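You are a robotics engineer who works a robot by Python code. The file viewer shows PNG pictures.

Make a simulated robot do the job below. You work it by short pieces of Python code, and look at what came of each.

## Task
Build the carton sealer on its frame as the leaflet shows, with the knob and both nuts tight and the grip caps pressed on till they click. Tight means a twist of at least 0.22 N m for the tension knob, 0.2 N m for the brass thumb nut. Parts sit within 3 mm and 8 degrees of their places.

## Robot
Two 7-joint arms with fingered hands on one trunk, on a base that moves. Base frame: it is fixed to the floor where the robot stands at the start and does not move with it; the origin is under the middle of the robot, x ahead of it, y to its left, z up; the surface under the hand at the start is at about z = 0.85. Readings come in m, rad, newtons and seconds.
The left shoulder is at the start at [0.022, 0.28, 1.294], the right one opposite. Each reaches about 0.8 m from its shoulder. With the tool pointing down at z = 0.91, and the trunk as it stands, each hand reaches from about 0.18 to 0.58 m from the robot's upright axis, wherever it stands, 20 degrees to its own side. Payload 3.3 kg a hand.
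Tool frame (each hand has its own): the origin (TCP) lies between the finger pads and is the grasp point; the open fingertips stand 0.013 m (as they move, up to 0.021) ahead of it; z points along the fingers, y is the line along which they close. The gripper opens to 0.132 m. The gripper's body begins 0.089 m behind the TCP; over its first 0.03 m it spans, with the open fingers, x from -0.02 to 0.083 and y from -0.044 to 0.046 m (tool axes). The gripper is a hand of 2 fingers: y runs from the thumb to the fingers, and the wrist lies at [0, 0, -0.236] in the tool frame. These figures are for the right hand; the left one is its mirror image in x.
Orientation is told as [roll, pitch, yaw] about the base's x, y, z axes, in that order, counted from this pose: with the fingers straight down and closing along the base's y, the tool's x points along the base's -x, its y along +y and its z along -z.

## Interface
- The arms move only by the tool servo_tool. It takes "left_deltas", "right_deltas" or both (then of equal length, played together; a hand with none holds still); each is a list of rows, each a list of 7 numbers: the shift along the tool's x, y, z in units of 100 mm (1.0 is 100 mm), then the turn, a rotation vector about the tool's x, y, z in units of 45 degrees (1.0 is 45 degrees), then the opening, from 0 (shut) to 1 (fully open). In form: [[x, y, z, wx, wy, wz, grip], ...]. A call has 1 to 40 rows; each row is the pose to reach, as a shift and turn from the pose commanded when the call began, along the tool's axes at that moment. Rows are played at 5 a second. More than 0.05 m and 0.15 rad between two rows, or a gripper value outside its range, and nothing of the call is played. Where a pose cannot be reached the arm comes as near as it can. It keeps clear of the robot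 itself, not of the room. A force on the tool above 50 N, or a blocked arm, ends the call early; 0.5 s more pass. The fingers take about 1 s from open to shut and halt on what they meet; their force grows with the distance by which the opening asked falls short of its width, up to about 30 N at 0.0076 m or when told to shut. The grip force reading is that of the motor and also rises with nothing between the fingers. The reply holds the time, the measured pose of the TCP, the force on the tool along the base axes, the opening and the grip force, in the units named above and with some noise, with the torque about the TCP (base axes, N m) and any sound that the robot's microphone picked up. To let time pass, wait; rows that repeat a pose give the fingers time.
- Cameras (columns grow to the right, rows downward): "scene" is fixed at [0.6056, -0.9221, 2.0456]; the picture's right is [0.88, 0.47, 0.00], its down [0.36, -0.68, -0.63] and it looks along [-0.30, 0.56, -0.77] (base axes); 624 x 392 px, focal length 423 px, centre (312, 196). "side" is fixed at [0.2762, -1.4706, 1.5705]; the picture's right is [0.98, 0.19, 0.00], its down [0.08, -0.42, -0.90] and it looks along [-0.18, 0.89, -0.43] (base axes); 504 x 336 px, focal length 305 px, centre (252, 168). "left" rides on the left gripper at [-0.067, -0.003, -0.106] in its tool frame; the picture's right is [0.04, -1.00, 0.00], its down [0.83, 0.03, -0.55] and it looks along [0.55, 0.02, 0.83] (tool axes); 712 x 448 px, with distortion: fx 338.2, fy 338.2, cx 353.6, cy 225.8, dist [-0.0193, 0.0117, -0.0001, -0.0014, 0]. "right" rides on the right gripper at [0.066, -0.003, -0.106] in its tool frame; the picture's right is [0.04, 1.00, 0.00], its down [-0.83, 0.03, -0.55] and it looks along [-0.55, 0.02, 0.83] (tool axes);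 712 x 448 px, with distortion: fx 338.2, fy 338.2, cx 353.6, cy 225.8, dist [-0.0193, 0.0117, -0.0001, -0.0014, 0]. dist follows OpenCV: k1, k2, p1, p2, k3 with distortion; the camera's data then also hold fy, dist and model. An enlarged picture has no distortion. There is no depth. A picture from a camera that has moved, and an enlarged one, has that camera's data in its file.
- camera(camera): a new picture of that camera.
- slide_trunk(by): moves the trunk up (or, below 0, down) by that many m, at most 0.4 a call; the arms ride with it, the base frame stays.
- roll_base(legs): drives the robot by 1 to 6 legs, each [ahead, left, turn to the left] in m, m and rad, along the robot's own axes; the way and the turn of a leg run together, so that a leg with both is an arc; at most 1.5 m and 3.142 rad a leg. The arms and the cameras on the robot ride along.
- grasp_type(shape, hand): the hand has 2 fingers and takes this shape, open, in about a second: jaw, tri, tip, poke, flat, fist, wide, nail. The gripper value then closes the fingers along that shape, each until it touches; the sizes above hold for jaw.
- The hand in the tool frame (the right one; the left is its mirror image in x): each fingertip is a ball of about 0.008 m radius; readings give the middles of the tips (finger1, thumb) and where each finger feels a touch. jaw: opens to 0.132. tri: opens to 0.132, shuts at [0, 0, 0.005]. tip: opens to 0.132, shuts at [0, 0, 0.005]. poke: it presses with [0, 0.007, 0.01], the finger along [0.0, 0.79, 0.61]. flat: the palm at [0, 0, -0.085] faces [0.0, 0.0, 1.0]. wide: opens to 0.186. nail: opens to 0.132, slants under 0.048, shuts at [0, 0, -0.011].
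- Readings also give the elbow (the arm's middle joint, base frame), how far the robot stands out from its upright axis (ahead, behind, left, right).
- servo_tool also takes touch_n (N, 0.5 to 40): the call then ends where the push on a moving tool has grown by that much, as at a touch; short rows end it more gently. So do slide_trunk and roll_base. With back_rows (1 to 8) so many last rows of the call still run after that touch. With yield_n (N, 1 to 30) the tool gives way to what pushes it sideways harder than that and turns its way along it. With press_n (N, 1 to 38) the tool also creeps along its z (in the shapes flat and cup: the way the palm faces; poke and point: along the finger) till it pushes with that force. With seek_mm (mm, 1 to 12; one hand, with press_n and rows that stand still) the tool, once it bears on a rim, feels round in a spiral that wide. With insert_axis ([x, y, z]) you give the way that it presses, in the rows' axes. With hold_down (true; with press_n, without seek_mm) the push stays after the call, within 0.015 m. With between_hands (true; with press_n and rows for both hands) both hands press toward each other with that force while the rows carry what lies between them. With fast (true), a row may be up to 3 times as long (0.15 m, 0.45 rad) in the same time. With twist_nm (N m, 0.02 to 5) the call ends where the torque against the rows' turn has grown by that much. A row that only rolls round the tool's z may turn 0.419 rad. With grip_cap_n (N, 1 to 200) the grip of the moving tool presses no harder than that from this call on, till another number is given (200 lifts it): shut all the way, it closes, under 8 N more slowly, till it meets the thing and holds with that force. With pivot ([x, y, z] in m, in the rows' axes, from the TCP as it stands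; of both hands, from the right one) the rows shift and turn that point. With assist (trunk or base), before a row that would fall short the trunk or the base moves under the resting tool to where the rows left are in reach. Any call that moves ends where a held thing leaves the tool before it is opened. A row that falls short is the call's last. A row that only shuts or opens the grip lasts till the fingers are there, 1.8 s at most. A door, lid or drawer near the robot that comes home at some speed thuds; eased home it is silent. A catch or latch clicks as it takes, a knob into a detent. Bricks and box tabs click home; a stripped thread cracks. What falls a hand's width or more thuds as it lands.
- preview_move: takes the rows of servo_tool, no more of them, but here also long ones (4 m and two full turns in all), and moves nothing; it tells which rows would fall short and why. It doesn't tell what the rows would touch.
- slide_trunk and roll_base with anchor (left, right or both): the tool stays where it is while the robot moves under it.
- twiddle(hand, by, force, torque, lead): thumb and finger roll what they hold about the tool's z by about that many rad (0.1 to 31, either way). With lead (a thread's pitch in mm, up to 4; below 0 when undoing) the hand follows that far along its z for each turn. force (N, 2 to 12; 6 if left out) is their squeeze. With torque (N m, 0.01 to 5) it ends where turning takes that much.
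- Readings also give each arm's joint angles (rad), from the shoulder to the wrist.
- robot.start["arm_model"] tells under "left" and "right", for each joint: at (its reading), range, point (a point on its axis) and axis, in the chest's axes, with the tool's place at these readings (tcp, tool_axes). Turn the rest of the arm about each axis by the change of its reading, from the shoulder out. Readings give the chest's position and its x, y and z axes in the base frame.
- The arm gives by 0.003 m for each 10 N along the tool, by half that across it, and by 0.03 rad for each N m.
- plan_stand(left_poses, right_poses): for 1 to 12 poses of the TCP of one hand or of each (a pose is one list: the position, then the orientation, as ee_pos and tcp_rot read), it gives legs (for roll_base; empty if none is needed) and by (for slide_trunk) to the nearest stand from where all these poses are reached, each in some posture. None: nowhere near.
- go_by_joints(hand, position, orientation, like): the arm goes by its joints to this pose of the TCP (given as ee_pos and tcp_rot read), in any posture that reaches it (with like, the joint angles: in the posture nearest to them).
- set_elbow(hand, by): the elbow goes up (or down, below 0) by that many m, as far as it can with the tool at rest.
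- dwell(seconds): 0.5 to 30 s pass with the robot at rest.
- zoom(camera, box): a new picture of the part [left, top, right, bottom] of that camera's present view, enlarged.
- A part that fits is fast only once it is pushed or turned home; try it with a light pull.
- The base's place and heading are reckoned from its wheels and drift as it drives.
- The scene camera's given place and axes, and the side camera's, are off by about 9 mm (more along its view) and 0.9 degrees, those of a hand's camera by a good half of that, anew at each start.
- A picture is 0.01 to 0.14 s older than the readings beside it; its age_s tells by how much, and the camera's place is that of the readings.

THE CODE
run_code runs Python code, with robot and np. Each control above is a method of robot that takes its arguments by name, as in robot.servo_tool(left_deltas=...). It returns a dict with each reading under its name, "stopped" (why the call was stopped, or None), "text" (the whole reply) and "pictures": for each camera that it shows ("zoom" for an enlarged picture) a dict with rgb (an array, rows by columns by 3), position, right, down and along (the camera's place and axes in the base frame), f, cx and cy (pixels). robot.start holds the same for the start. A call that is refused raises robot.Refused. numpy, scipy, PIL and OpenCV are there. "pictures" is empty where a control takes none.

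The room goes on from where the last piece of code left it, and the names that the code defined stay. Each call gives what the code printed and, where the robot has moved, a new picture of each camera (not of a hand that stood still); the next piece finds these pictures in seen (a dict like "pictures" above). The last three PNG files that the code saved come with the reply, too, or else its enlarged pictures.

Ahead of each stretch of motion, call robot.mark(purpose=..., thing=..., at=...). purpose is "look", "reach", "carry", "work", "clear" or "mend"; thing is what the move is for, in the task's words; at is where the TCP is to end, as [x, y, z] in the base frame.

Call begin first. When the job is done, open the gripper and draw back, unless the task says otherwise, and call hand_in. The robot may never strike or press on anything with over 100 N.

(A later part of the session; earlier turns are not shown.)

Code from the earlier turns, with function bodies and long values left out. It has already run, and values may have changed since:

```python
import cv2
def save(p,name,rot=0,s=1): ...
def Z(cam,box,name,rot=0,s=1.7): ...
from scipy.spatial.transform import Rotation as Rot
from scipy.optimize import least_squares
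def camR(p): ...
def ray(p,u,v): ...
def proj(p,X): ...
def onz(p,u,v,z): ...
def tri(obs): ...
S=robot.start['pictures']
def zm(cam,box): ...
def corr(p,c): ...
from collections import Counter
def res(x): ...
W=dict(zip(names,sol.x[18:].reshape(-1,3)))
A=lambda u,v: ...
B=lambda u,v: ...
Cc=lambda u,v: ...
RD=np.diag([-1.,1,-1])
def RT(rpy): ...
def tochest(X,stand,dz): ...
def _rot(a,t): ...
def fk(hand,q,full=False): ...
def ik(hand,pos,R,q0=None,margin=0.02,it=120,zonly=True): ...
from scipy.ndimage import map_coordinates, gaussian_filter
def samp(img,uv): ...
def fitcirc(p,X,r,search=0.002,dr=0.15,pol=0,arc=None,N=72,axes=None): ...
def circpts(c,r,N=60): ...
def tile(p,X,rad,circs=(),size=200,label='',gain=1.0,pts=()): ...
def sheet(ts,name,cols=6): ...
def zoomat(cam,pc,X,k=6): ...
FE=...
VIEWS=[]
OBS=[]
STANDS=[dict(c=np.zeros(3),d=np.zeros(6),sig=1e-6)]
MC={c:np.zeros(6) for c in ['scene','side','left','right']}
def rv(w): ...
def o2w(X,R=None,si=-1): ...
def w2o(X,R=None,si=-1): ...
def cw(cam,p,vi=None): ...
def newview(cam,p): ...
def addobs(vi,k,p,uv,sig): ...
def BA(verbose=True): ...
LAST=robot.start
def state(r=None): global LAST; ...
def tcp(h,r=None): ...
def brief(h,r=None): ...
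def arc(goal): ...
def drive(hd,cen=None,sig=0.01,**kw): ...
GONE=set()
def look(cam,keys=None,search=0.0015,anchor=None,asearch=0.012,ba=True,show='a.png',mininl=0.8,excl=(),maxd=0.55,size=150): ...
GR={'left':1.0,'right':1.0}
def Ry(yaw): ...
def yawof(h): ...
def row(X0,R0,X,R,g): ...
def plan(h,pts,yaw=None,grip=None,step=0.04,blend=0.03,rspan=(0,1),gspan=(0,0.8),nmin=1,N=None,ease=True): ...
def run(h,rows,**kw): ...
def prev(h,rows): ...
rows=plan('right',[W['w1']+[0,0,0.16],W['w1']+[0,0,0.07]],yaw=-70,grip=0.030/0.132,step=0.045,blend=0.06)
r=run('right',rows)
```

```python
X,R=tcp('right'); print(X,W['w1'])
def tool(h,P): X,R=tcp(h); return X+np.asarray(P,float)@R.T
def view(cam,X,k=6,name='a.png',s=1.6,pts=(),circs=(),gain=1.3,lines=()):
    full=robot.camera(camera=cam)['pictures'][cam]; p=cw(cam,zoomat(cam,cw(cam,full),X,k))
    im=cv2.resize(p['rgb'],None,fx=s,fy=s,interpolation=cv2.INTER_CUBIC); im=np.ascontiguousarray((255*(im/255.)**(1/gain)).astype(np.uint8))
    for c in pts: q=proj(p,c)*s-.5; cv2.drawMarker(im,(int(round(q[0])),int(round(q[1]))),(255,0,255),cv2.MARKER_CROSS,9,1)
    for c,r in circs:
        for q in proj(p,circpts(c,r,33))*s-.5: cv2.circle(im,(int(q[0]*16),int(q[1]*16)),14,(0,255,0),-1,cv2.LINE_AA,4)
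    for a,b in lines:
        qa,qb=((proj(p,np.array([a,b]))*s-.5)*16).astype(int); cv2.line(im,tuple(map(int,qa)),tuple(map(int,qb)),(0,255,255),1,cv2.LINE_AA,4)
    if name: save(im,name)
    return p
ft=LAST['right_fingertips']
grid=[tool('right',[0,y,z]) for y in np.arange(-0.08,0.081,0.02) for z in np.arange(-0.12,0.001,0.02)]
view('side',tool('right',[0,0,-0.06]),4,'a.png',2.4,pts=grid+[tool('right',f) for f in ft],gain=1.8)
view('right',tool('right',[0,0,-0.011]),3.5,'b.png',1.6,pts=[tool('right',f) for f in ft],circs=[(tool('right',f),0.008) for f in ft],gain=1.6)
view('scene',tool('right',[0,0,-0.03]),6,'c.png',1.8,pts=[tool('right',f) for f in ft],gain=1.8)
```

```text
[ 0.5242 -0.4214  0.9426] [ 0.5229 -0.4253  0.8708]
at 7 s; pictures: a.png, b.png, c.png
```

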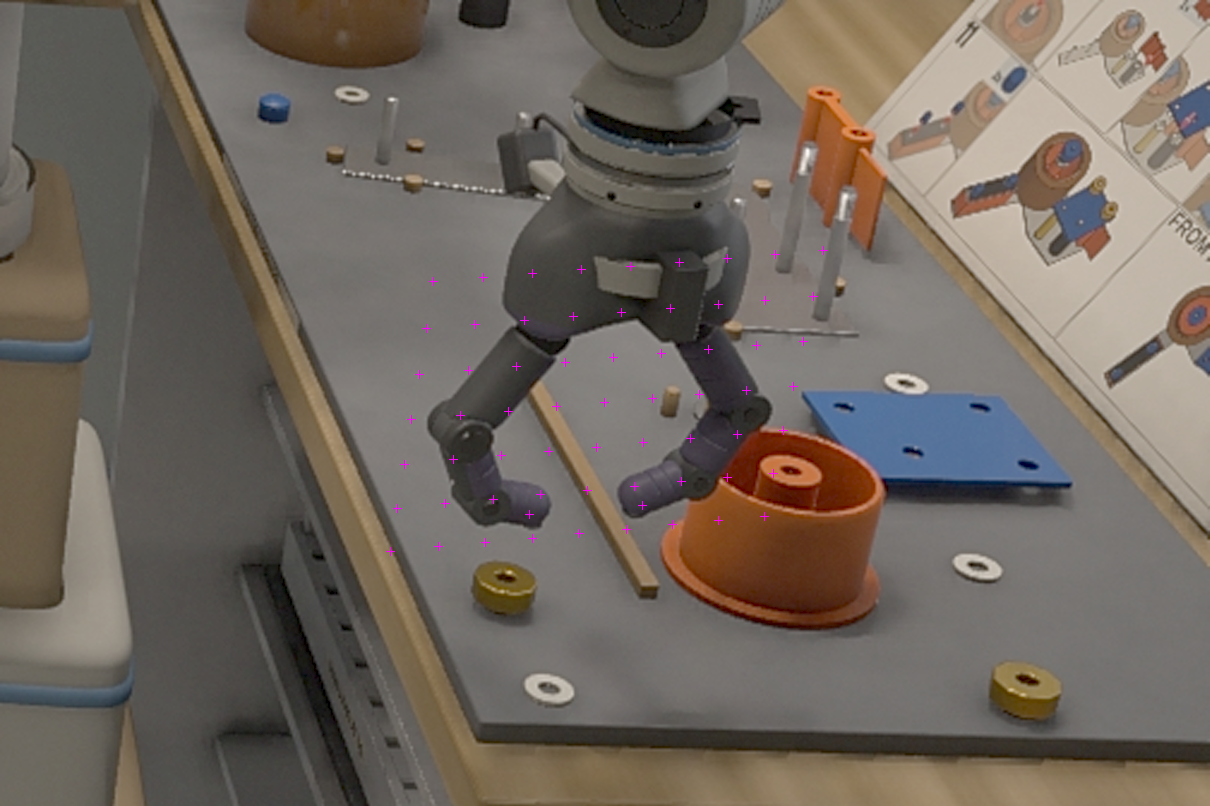

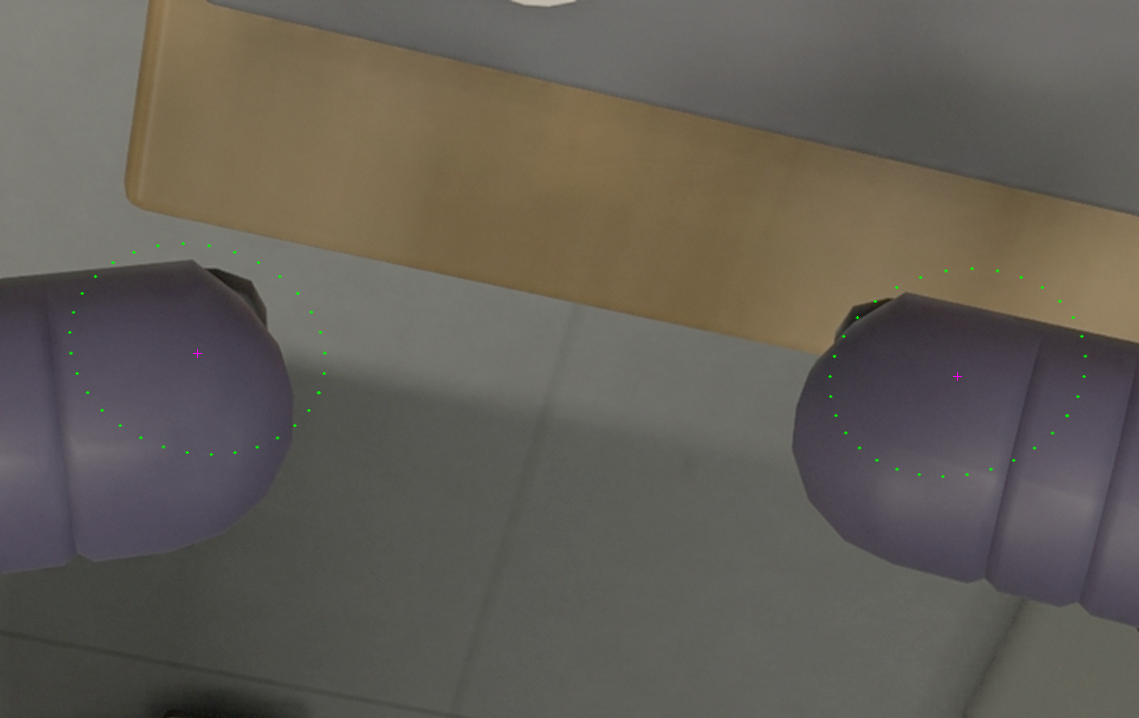

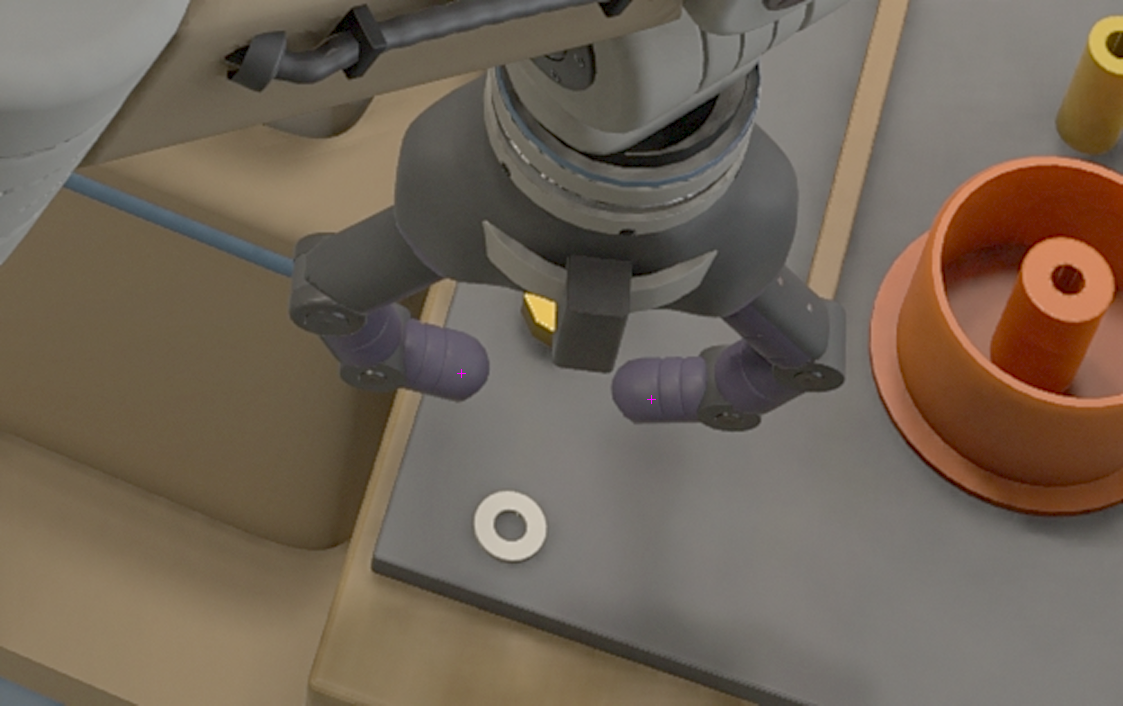

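```python
import inspect
ZFIX={}
_BA_src='''
def BA(verbose=True):
    cn=Counter(o['k'] for o in OBS); ks=[k for k in cn]; ki={k:i for i,k in enumerate(ks)}
    cams=['scene','side','left','right']; nv,ns=len(VIEWS),len(STANDS)
    ov=np.array([o['v'] for o in OBS]);ok=np.array([ki[o['k']] for o in OBS]);xy=np.array([o['xy'] for o in OBS]);sg=np.array([o['sig'] for o in OBS])
    vc=np.array([cams.index(v['cam']) for v in VIEWS]);vs=np.array([v['s'] for v in VIEWS]);VP=np.array([v['pos'] for v in VIEWS]);VR=np.array([v['R'] for v in VIEWS]);SC=np.array([s['c'] for s in STANDS])
    x0=np.r_[np.concatenate([MC[c] for c in cams]),np.concatenate([s['d'] for s in STANDS]),np.concatenate([v['e'] for v in VIEWS]),np.concatenate([W[k] for k in ks])]
    i1,i2,i3=24,24+6*ns,24+6*ns+6*nv
    pm=np.r_[np.zeros(i3),x0[i3:]]
    ps=np.r_[np.tile([.006]*3+[.011]*3,2),np.tile([.0035]*3+[.007]*3,2),np.concatenate([np.array([1,1,0.01,0.02,0.02,1])*s['sig'] for s in STANDS]),np.concatenate([[.0003]*3+[.001]*3 if c>1 else [1e-7]*6 for c in vc]),np.tile([.05,.05,.05],len(ks))]
    for k,(z,sz) in ZFIX.items():
        if k in ki: pm[i3+3*ki[k]+2]=z; ps[i3+3*ki[k]+2]=sz
    grp=[[ki[k] for k in g if k in ki] for g in (['w1','w2','w3','w4'],[f'pg{i}' for i in range(1,8)],['R1','R2'],['P1','P2'],['G1','G2'],['nut1','nut2'],['h1','h2','h3','h4'],['gdA','gdB'],['gripA','gripB'],['bpA','bpB'])]
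    pr=np.array([(a,b) for g in grp for a,b in zip(g,g[1:])])
    def ro(x):
        M=x[:i1].reshape(-1,6)[vc];D=x[i1:i2].reshape(-1,6)[vs];E=x[i2:i3].reshape(-1,6);X=x[i3:].reshape(-1,3)
        pos=VP+np.einsum('nij,nj->ni',VR,M[:,:3])+E[:,:3];R=rv(E[:,3:])@VR@rv(M[:,3:]);Dm=rv(D[:,3:])
        pos=np.einsum('nij,nj->ni',Dm,pos-SC[vs])+SC[vs]+D[:,:3];R=Dm@R
        c=np.einsum('nji,nj->ni',R[ov],X[ok]-pos[ov]); return ((c[:,:2]/c[:,2:]-xy)*c[:,2:]/sg[:,None])
    def f(x,w):
        X=x[i3:].reshape(-1,3); return np.r_[(ro(x)*w[:,None]).ravel(),(X[pr[:,0],2]-X[pr[:,1],2])/0.00015,(x-pm)/ps]
    x=x0.copy();w=np.ones(len(OBS)); no=2*len(OBS)
    for it in range(6):
        r0=f(x,w); J=np.zeros((len(r0),len(x))); rows=np.arange(no); e=1e-7
        for off,idx,m in((0,vc[ov],6),(i1,vs[ov],6),(i2,ov,6),(i3,ok,3)):
            end={0:i1,i1:i2,i2:i3,i3:len(x)}[off]
            for j in range(m):
                xx=x.copy();xx[off+j:end:m]+=e; J[rows,off+m*np.repeat(idx,2)+j]=((ro(xx)*w[:,None]).ravel()-r0[:no])/e
        for i,(a,b) in enumerate(pr): J[no+i,i3+3*a+2]=1/.00015;J[no+i,i3+3*b+2]=-1/.00015
        J[no+len(pr):]=np.diag(1/ps); Js=J*ps; H=Js.T@Js
        x=x-ps*np.linalg.solve(H,Js.T@r0); rn=np.linalg.norm(ro(x),axis=1)
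        if it>=1: w=1/np.sqrt(1+(rn/2.5)**2)
    sd=ps*np.sqrt(np.diag(np.linalg.inv(H)))
    for i,c in enumerate(cams): MC[c]=x[6*i:6*i+6]
    for i,s in enumerate(STANDS): s['d']=x[i1+6*i:i1+6*i+6]
    for i,v in enumerate(VIEWS): v['e']=x[i2+6*i:i2+6*i+6]
    for k in ks: W[k]=x[i3+3*ki[k]:i3+3*ki[k]+3].copy()
    if verbose:
        print('BA med',round(float(np.median(rn)),2),'out',[(OBS[i]['v'],OBS[i]['k'],round(float(rn[i]),1)) for i in np.where(rn>4)[0][-6:]],'drift',(STANDS[-1]['d']*1000).round(1),'view',(VIEWS[-1]['e']*1000).round(1))
        if verbose>1:
            for c,o in(('left',12),('right',18)): print(' ',c,(MC[c]*1000).round(1),'+-',(sd[o:o+6]*1000).round(1))
'''
exec(_BA_src)
ZFIX['w1']=(0.8665,0.0005); BA(2); print(W['w1'])
def tipmid(h): return np.mean(LAST[h+'_fingertips'],0)
def over(h,X,yaw=None):
    R=tcp(h)[1] if yaw is None else Ry(yaw); m=tipmid(h)*[1,1,0]; return np.array(X,float)-R@m
tg=over('right',[*W['w1'][:2],0.874],-70)
robot.mark(purpose='reach',thing='white washer',at=list(map(float,w2o(tg))))
r=run('right',plan('right',[tg+[0,0,0.03],tg],yaw=-70,step=0.025))
look('right',['w1'],search=0.002,show=None)
print(W['w1'],tool('right',tipmid('right')))
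ft=LAST['right_fingertips']
view('right',tool('right',[0,0,-0.005]),3.5,'a.png',1.2,pts=[tool('right',f) for f in ft],circs=[(W['w1'],0.0095)],gain=1.6)
```

```text
BA med 0.22 out [] drift [-2.6 -0.2 -0.  -0.  -0.  -4. ] view [-0.   0.1 -0.   0.1  0.2  0.3]
  left [ 6.8 -1.4  9.4 -2.3  5.5 -9.3] +- [1.3 1.6 1.1 3.6 3.  2.7]
  right [  0.9  -2.   -0.8 -10.6 -16.9   0. ] +- [0.7 0.8 0.7 1.2 1.8 2.3]
[ 0.5233 -0.4258  0.8667]
t=7.8 right W[ 0.5226 -0.4273  0.8755] rpy[ -0.1   0.1 -69.7] F[0.9, 0.1, -0.2] T[-0.03, -0.03, 0.04] w=0.0326 gf=0.0 stop=None {"right joints allow a turn about the tool's z of": [0.873, -5.061]}
right view 6 ['w1']
BA med 0.23 out [] drift [-2.3 -0.3 -0.  -0.  -0.  -4. ] view [ 0.  -0.3  0.2 -0.5 -0.1 -0.1]
[ 0.5238 -0.4259  0.8666] [ 0.5227 -0.4279  0.8865]
at 8 s; pictures: scene, right, side, a.png
```

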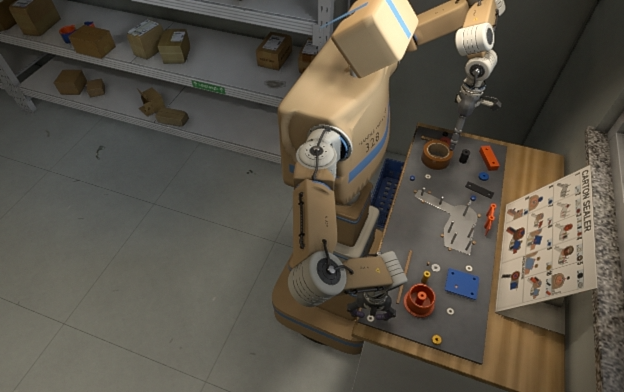

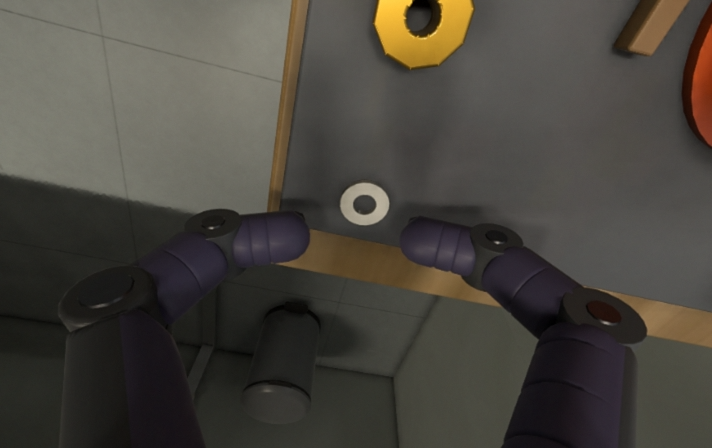

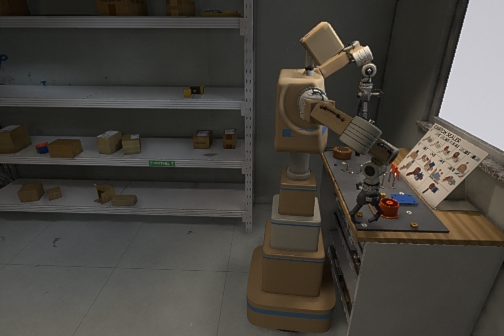

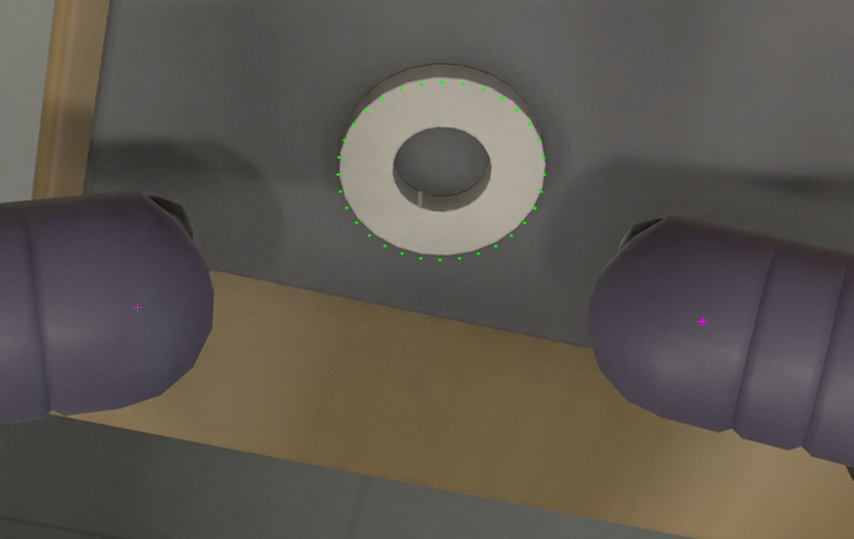

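```python
def rel(h,dW,g=None,dyaw=0):
    X,R=tcp(h); return [*map(float,R.T@np.array(dW,float)/0.1),0,0,-dyaw/45,GR[h] if g is None else g]
d=W['w1']-tool('right',tipmid('right')); d[2]=-0.005
r=run('right',[rel('right',d)]*5,press_n=3); print(r['text'][:900])
```

```text
t=9.2 right W[ 0.5236 -0.4257  0.8643] rpy[  0.1   0.1 -69.8] F[0.9, 0.2, -0.2] T[0.0, -0.01, -0.02] w=0.0326 gf=0.1 stop=None {'left_mean force': [0.02, -0.04, 0.09], 'right_mean force': [-0.19, 0.09, -0.06], "right joints allow a turn about the tool's z of": [0.873, -5.061]}
t: 9.2
left_ee_pos: [0.5437, 0.1418, 1.1403]
left_tcp_rot: [0.002, 0.002, 0.078]
left_contact_force: [0.6, 0.2, -0.4]
left_mean force: [0.02, -0.04, 0.09]
left_torque: [0.03, 0.02, -0.02]
left_grip_width: 0.132
left_grip_force: 0.0
left_shape: jaw
left_fingertips: [[-0.0002, 0.0739, 0.0053], [0.0005, -0.0754, 0.0052]]
left_joint angles: [2.138, 0.379, -1.614, 2.061, -1.464, 0.536, -1.442]
left_elbow: [0.4772, 0.3415, 1.4406]
right_ee_pos: [0.5275, -0.4243, 0.8643]
right_tcp_rot: [0.001, 0.001, -1.214]
right_contact_force: [0.9, 0.2, -0.2]
right_mean force: [-0.19, 0.09, -0.06]
right_torque: [0.0, -0.01, -0.02]
right_grip_width: 0.0326
right_grip_force: 0.1
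right_shape: nail
right_fingertips: [[-0.0004, 0.0225, -0.0106], [-0.0003, -0.0233, -0.0113]]
right_joint angles: [1.546, 1.213, -2.145, 2.105, -1.04, -0.307, 2.105]
right_elbow: [0.4369, -0.5717, 1.2739]
right joints allow a turn abou
at 9 s; pictures: scene, right, side
```

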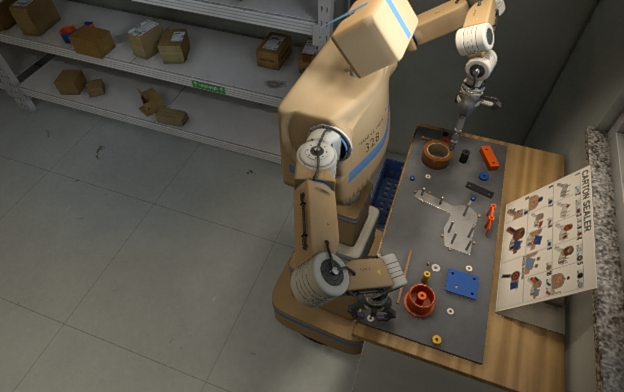

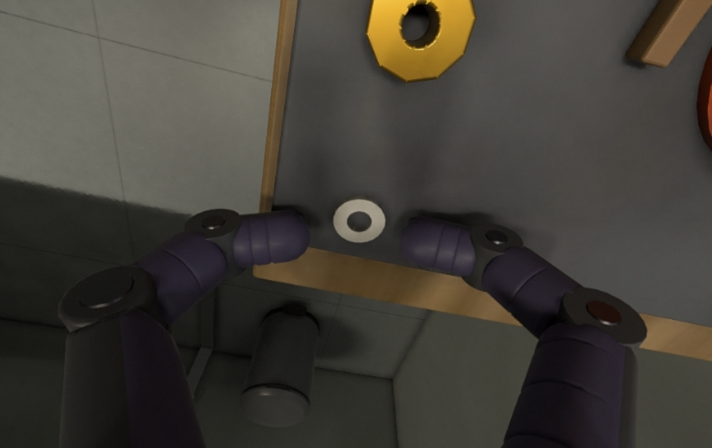

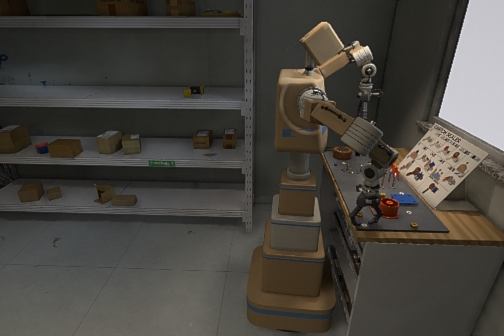

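```python
r=run('right',[rel('right',[0,0,0])]*4,press_n=3); print(r['right_fingertips'])
```

```text
t=10.3 right W[ 0.5235 -0.4247  0.8603] rpy[  0.1   0.1 -69.7] F[-0.1, -0.3, -0.1] T[0.0, 0.02, 0.01] w=0.0326 gf=0.0 stop=None {'left_mean force': [-0.09, -0.04, -0.01], 'right_mean force': [-0.31, 0.12, -0.21], "right joints allow a turn about the tool's z of": [0.873, -5.061]}
[[-0.0004, 0.0225, -0.0106], [-0.0003, -0.0233, -0.0113]]
at 10 s; pictures: scene, right, side
```

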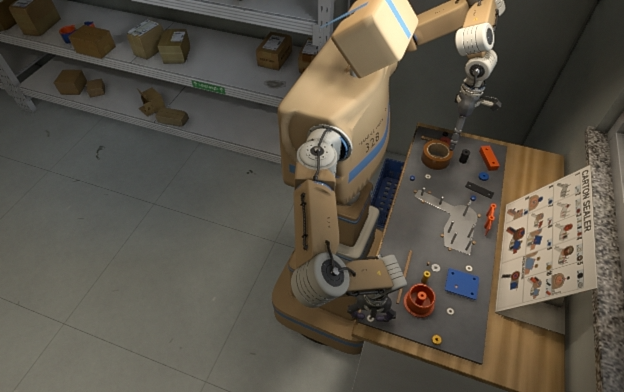

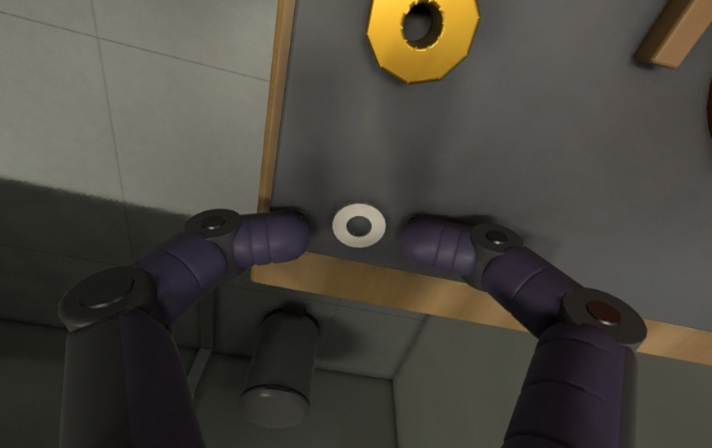

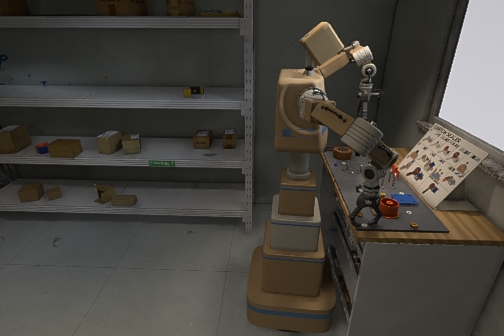

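```python
r=run('right',[rel('right',[0,0,-0.001*i]) for i in range(1,9)],touch_n=2); print(r['right_fingertips'])
look('right',['w1'],search=0.002,show=None)
ft=LAST['right_fingertips']
view('right',tool('right',[0,0,-0.005]),3.5,'a.png',1.2,pts=[tool('right',f) for f in ft],circs=[(W['w1'],0.0095)],gain=1.6)
view('side',tool('right',[0,0,-0.02]),6,'b.png',2,pts=[tool('right',f) for f in ft],gain=1.8)
```

```text
t=11.8 right W[ 0.5243 -0.4252  0.858 ] rpy[  0.1   0.1 -69.8] F[0.3, -0.1, 0.1] T[0.01, -0.01, 0.03] w=0.0234 gf=10.8 stop=stopped in row 5 (right hand): the force on the tool changed by as much as was asked; the commanded pose now lies on the row's line, as far along as the tool got {"right joints allow a turn about the tool's z of": [0.873, -5.061], 'stopped in row 5 (right hand)': "the force on the tool changed by as much as was asked; the commanded pose now lies on the row's line, as far along as the tool got"}
[[-0.0002, 0.012, -0.0167], [-0.0007, -0.0175, -0.0139]]
right view 7 ['w1']
BA med 0.24 out [] drift [-2.4 -0.3 -0.  -0.  -0.  -4. ] view [-0.3 -0.  -0.1  0.   0.3 -0.2]
at 12 s; pictures: scene, right, side, a.png, b.png
```

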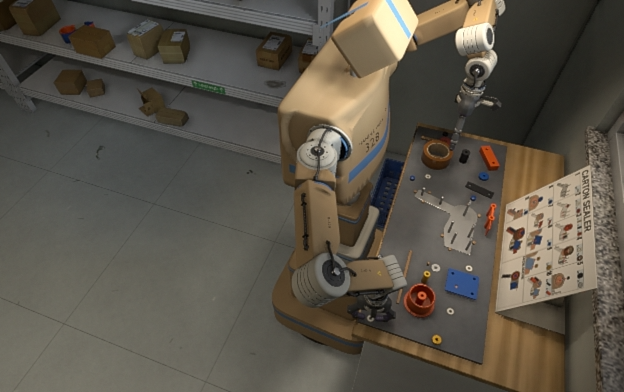

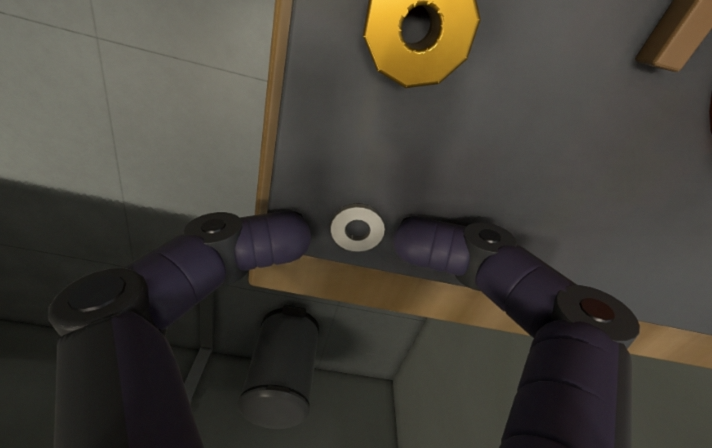

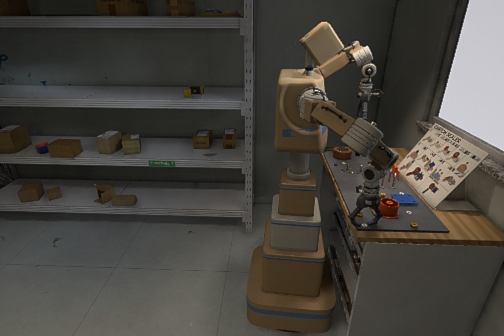

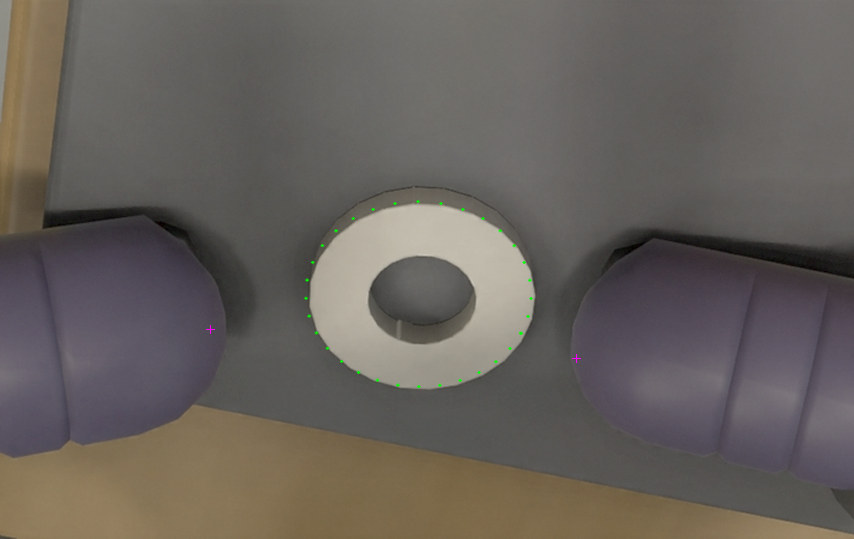

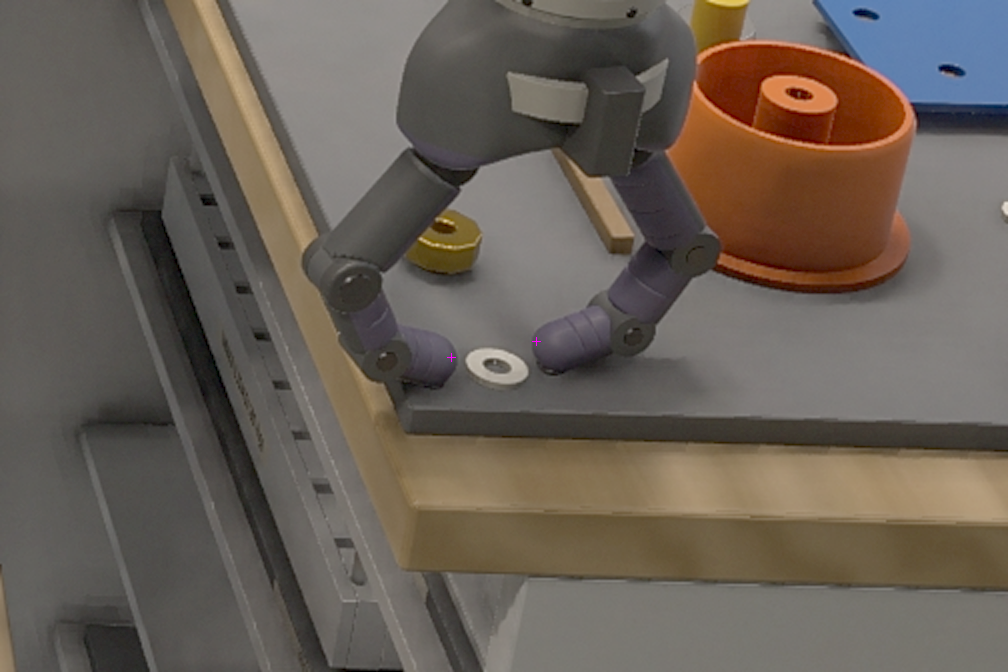

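```python
r=run('right',[rel('right',[0,0,0],0.0)]*2,press_n=3,grip_cap_n=5); print(r['text'][r['text'].find('right_ee'):])
ft=LAST['right_fingertips']
view('right',tool('right',[0,0,-0.005]),3.5,'a.png',1.2,pts=[tool('right',f) for f in ft],circs=[(W['w1'],0.0095)],gain=1.6)
view('side',tool('right',[0,0,-0.02]),6,'b.png',2,pts=[tool('right',f) for f in ft],gain=1.8)
```

```text
t=14.0 right W[ 0.5246 -0.4249  0.8583] rpy[  0.1   0.1 -69.8] F[0.8, 1.5, 4.9] T[0.0, 0.0, 0.04] w=0.013 gf=5.1 stop=None {'left_mean force': [-0.21, -0.45, 0.03], 'right_mean force': [0.67, 1.09, 2.81], 'right_touch': [[-0.0017, 0.0085, -0.0043], [0.0011, -0.0103, -0.0048]], "right joints allow a turn about the tool's z of": [0.873, -5.061]}
right_ee_pos: [0.5286, -0.4235, 0.8583]
right_tcp_rot: [0.001, 0.001, -1.214]
right_contact_force: [0.8, 1.5, 4.9]
right_mean force: [0.67, 1.09, 2.81]
right_torque: [0.0, 0.0, 0.04]
right_grip_width: 0.013
right_grip_force: 5.1
right_shape: nail
right_fingertips: [[-0.0003, 0.014, -0.0113], [0.0007, -0.0157, -0.0113]]
right_touch: [[-0.0017, 0.0085, -0.0043], [0.0011, -0.0103, -0.0048]]
right_joint angles: [1.527, 1.206, -2.145, 2.087, -1.021, -0.312, 2.093]
right_elbow: [0.4342, -0.5713, 1.2731]
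right joints allow a turn about the tool's z of: [0.873, -5.061]
trunk travel left (down, up): [-0.575, 0.186]
robot x, y, heading: [0.2507, -0.0335, 0.081]
stands out: [0.401, 0.298, 0.413, 0.616]
chest position: [0.2537, -0.0396, 1.2921]
chest axes: [[0.9969, 0.0785, -0.0103], [-0.0785, 0.9969, 0.0009], [0.0104, -0.0001, 0.9999]]
at 14 s; pictures: scene, right, side, a.png, b.png
```

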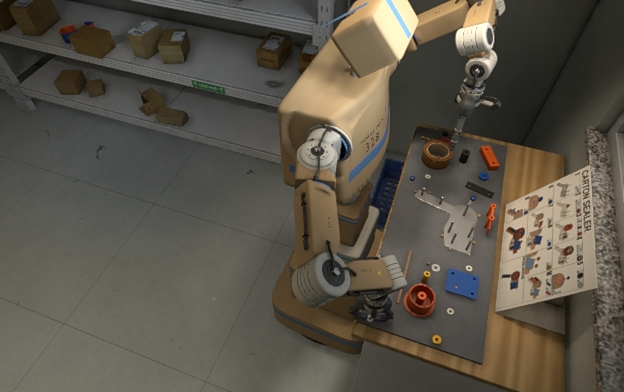

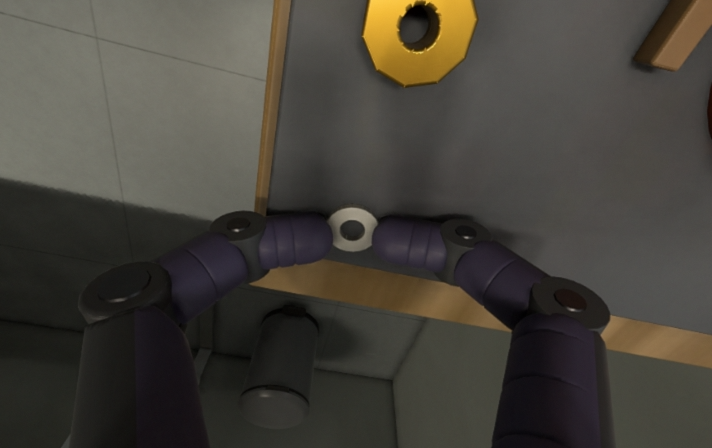

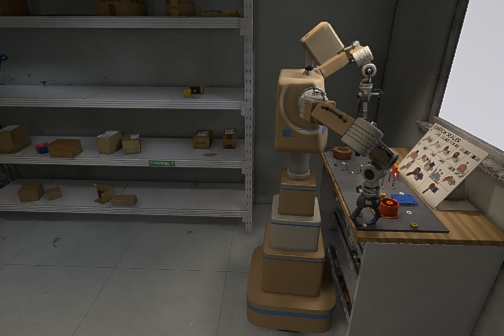

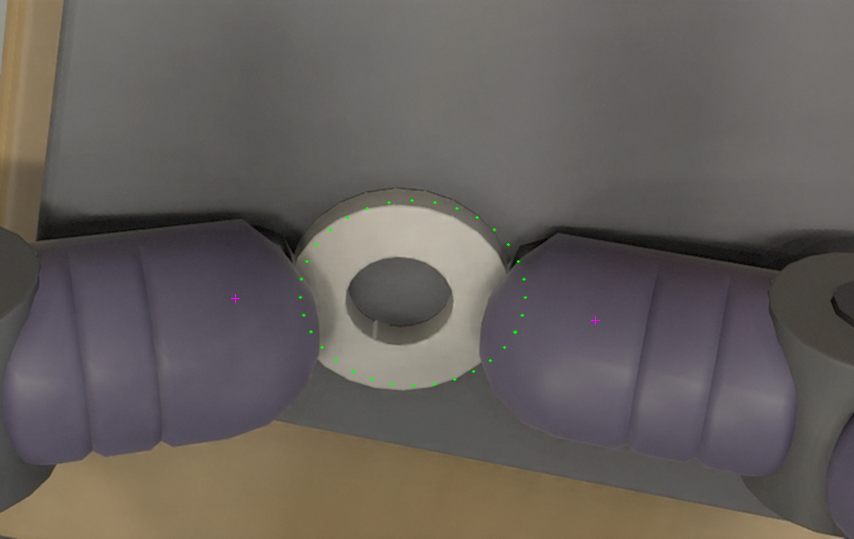

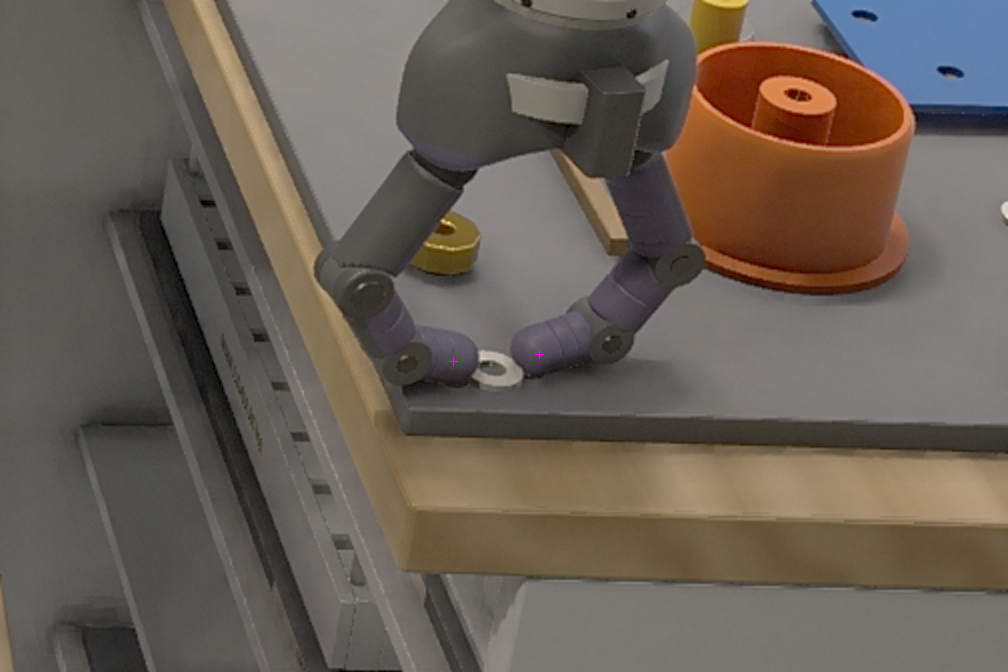

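```python
ZFIX['w1']=(0.8652,0.0003); BA(2); GONE.add('w1')
def basis(nv):
    nv=nv/np.linalg.norm(nv); ex=np.cross([0,1.,0],nv); ex/=np.linalg.norm(ex); return ex,np.cross(nv,ex),nv
def fitpose(p,X,circs,nv=(0,0,1.),N=90,tiltsig=0.3,w0=0.0008,mask=None):
    """circs: (radius, offset along normal, polarity). returns centre, normal, inlier share"""
    X=np.array(X,float); nv=np.array(nv,float); nv0=nv.copy(); img=gaussian_filter(np.sqrt(p['rgb'].astype(np.float32)/255),(0.8,0.8,0)); px=np.linalg.norm(X-p['position'])/p['f']
    an=np.linspace(0,2*np.pi,N,endpoint=False)
    for w in (w0,max(w0/2,3*px),3*px):
        ex,ey,nv=basis(nv); E=np.cos(an)[:,None]*ex+np.sin(an)[:,None]*ey; D=[];RR=[];OF=[]
        for r,o,pol in circs:
            s=np.linspace(-w,w,41); P=X+o*nv+(r+s)[None,:,None]*E[:,None]; hh=max(px*.7,(s[1]-s[0]))
            d=samp(img,proj(p,P-E[:,None]*hh))-samp(img,proj(p,P+E[:,None]*hh)); g=np.linalg.norm(d,axis=-1)
            if pol: g=g*(np.sign(d.sum(-1))==pol)
            i=g.argmax(1); ok=(i>0)&(i<40)&(g.max(1)>0.3*np.percentile(g.max(1),75)); i=np.clip(i,1,39); k=np.arange(N)
            a,b,c=g[k,i-1],g[k,i],g[k,i+1]; ds=s[i]+(s[1]-s[0])*np.clip(0.5*(a-c)/(a-2*b+c-1e-12),-1,1)
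            if mask is not None: ok&=mask(X+o*nv+r*E)
            Q=(X+o*nv+(r+ds)[:,None]*E)[ok]; D.append(Q-p['position']);RR+=[r]*len(Q);OF+=[o]*len(Q)
        D=np.vstack(D);RR=np.array(RR);OF=np.array(OF)
        def f(x):
            m=nv+x[3]*ex+x[4]*ey; m/=np.linalg.norm(m); c=X+x[:3]+OF[:,None]*m
            t=((c-p['position'])@m)/(D@m); return np.r_[(np.linalg.norm(p['position']+t[:,None]*D-c,axis=1)-RR)/px,(m-nv0)/tiltsig*0.5]
        so=least_squares(f,np.zeros(5),loss='cauchy',f_scale=0.7,x_scale=[1e-3]*3+[0.05]*2)
        X=X+so.x[:3]; nv=nv+so.x[3]*ex+so.x[4]*ey; nv/=np.linalg.norm(nv)
    return X,nv,(np.abs(so.fun[:-3])<1).sum()/N/len(circs)
def totool(h,p,X):
    """world point seen in corrected picture p -> tool frame, free of the readings' noise"""
    Rm,tm=MOUNT[h]; Rc=camR(p); c=Rc.T@(np.array(X)-p['position']); return tm+Rm@(MC[h][:3]+rv(MC[h][3:])@c)
def mount(h,r,pic):
    X,R=np.array(r[h+'_ee_pos']),RT(r[h+'_tcp_rot']); return R.T@camR(pic),R.T@(pic['position']-X)
for h in ('left','right'):
    print(mount(h,robot.start,S[h]),mount(h,LAST,robot.camera(camera=h)['pictures'][h]))
p=view('right',W['w1'],6,None)
c,rr,inl,_=fitcirc(p,W['w1'],0.0045,0.002,0.15,-1); print(c,rr,inl); c2,r2,inl,_=fitcirc(p,c,0.0095,0.0005,0.05,1); print(c2,r2,inl)
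print(W['R1'],W['R2'],W['P1'],W['AX'])
X,R=tcp('right')
robot.mark(purpose='carry',thing='white washer',at=list(map(float,w2o([*W['R1'][:2],0.86]))))
r=run('right',[rel('right',[0,0,0.008*i]) for i in (1,2,3)]); print(r.get('right_touch'))
rows=plan('right',[[X[0],X[1],0.975],[*W['R1'][:2],0.975],[*W['R1'][:2],0.949]],yaw=-40,step=0.04,blend=0.05); prev('right',rows)
save(np.zeros((8,8,3),np.uint8),'a.png')
```

```text
BA med 0.23 out [] drift [-2.3 -0.3 -0.  -0.   0.  -4. ] view [-0.3  0.  -0.1  0.1  0.3 -0.2]
  left [ 6.4 -2.3 10.  -2.   5.3 -9.1] +- [1.3 1.6 1.  3.6 3.  2.6]
  right [  0.9  -2.    0.3 -10.4 -17.    0.3] +- [0.7 0.7 0.6 1.2 1.8 2.3]
(array([[ 0.0393,  0.8335,  0.5511],
       [-0.9992,  0.0322,  0.0225],
       [ 0.001 , -0.5515,  0.8341]]), array([-0.0639, -0.0023, -0.1061])) (array([[ 0.0391,  0.8325,  0.5526],
       [-0.9992,  0.0329,  0.0211],
       [-0.0007, -0.553 ,  0.8332]]), array([-0.065 , -0.0036, -0.105 ]))
(array([[ 0.0396, -0.833 , -0.5519],
       [ 0.9992,  0.0341,  0.0203],
       [ 0.002 , -0.5522,  0.8337]]), array([ 0.0666, -0.0033, -0.107 ])) (array([[ 0.0406, -0.8319, -0.5535],
       [ 0.9992,  0.0345,  0.0216],
       [ 0.0011, -0.5539,  0.8326]]), array([ 0.0661, -0.0032, -0.1067]))
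[ 0.523  -0.4269  0.8653] 0.004559502692491913 1.0
[ 0.523  -0.4269  0.8653] 0.009509886249540463 0.5694444444444444
[ 0.6335 -0.0298  0.9264] [ 0.6551 -0.0671  0.9264] [ 0.6966 -0.0174  0.9383] [0.6591 0.0601 0.9464]
t=15.0 right W[ 0.5245 -0.4251  0.8816] rpy[  0.1   0.1 -69.8] F[-0.5, 0.1, -0.1] T[0.02, -0.01, -0.03] w=0.0119 gf=4.8 stop=None {'right_touch': [[-0.0032, 0.0074, -0.0031], [0.0021, -0.0097, -0.0024]], "right joints allow a turn about the tool's z of": [0.873, -5.061]}
[[-0.0032, 0.0074, -0.0031], [0.0021, -0.0097, -0.0024]]
14 rows: every row is in reach
right fingertips at the last pose, as now bent (base frame): [[0.645, -0.018, 0.959], [0.627, -0.04, 0.959]]
at 15 s; pictures: scene, right, side, a.png
```

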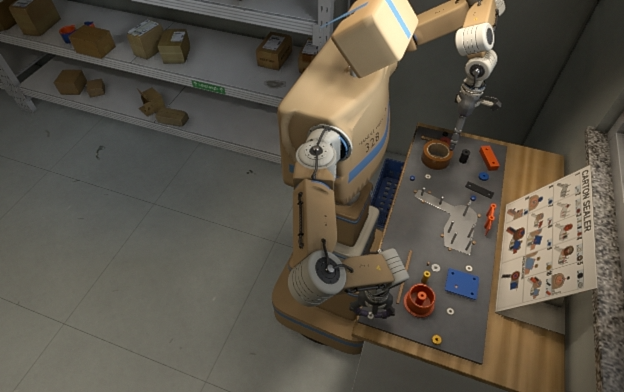

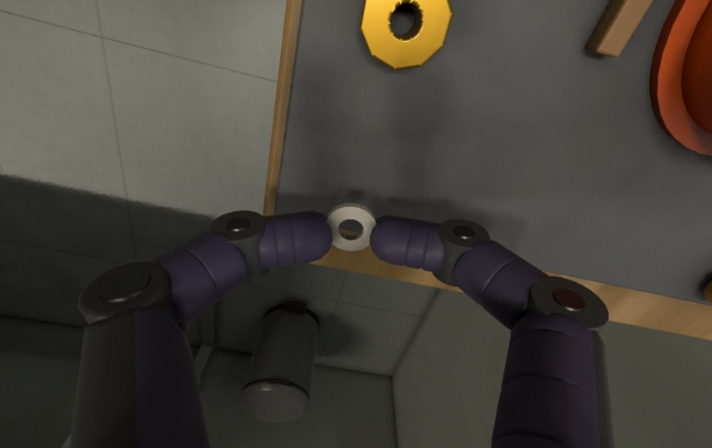

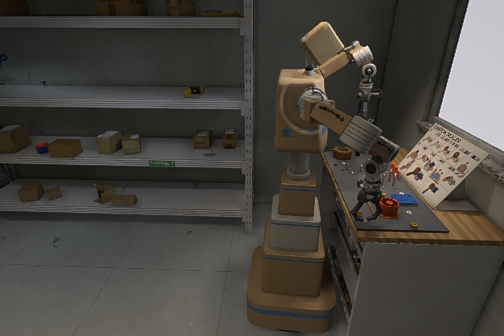

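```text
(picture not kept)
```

```python
r=run('right',rows); print(r.get('right_touch'),r['right_joint angles'])
look('right',search=0.002,show='b.png')
p=view('right',tool('right',[0,0,0.005]),4,None)
c,rr,inl,_=fitcirc(p,tool('right',[0,-0.001,-0.005]),0.00455,0.003,0.1,0); print(c,rr,inl)
c,nv,inl=fitpose(p,c,[(0.00455,0,0),(0.0095,0,0)]); print(c,nv,inl)
view('right',tool('right',[0,0,0.005]),4,'a.png',1.5,circs=[(c,0.0095),(c,0.00455),(W['R1'],0.0027)])
```

```text
t=19.0 right W[ 0.6339 -0.0297  0.9482] rpy[ -0.1  -0.1 -40.6] F[0.0, 0.4, 0.3] T[0.02, 0.0, 0.01] w=0.0112 gf=4.5 stop=None {'right_touch': [[0.002, 0.0084, -0.0039], [0.001, -0.0101, -0.0029]], "right joints allow a turn about the tool's z of": [0.873, -1.571]}
[[0.002, 0.0084, -0.0039], [0.001, -0.0101, -0.0029]] [1.717, -0.206, -2.005, 1.251, -1.171, 0.269, 2.262]
right view 8 ['w3', 'h1', 'h2', 'h3', 'gdB', 'pg5', 'AX', 'P2']
BA med 0.26 out [] drift [-2.7 -0.1  0.  -0.  -0.  -3.8] view [ 0.   0.4  0.5 -0.6 -0.4  0.6]
[ 0.6331 -0.0324  0.9532] 0.004500320513997405 0.7361111111111112
[ 0.6329 -0.0323  0.9536] [ 0.0103 -0.0455  0.9989] 0.6555555555555556
at 19 s; pictures: scene, right, side, b.png, a.png
```

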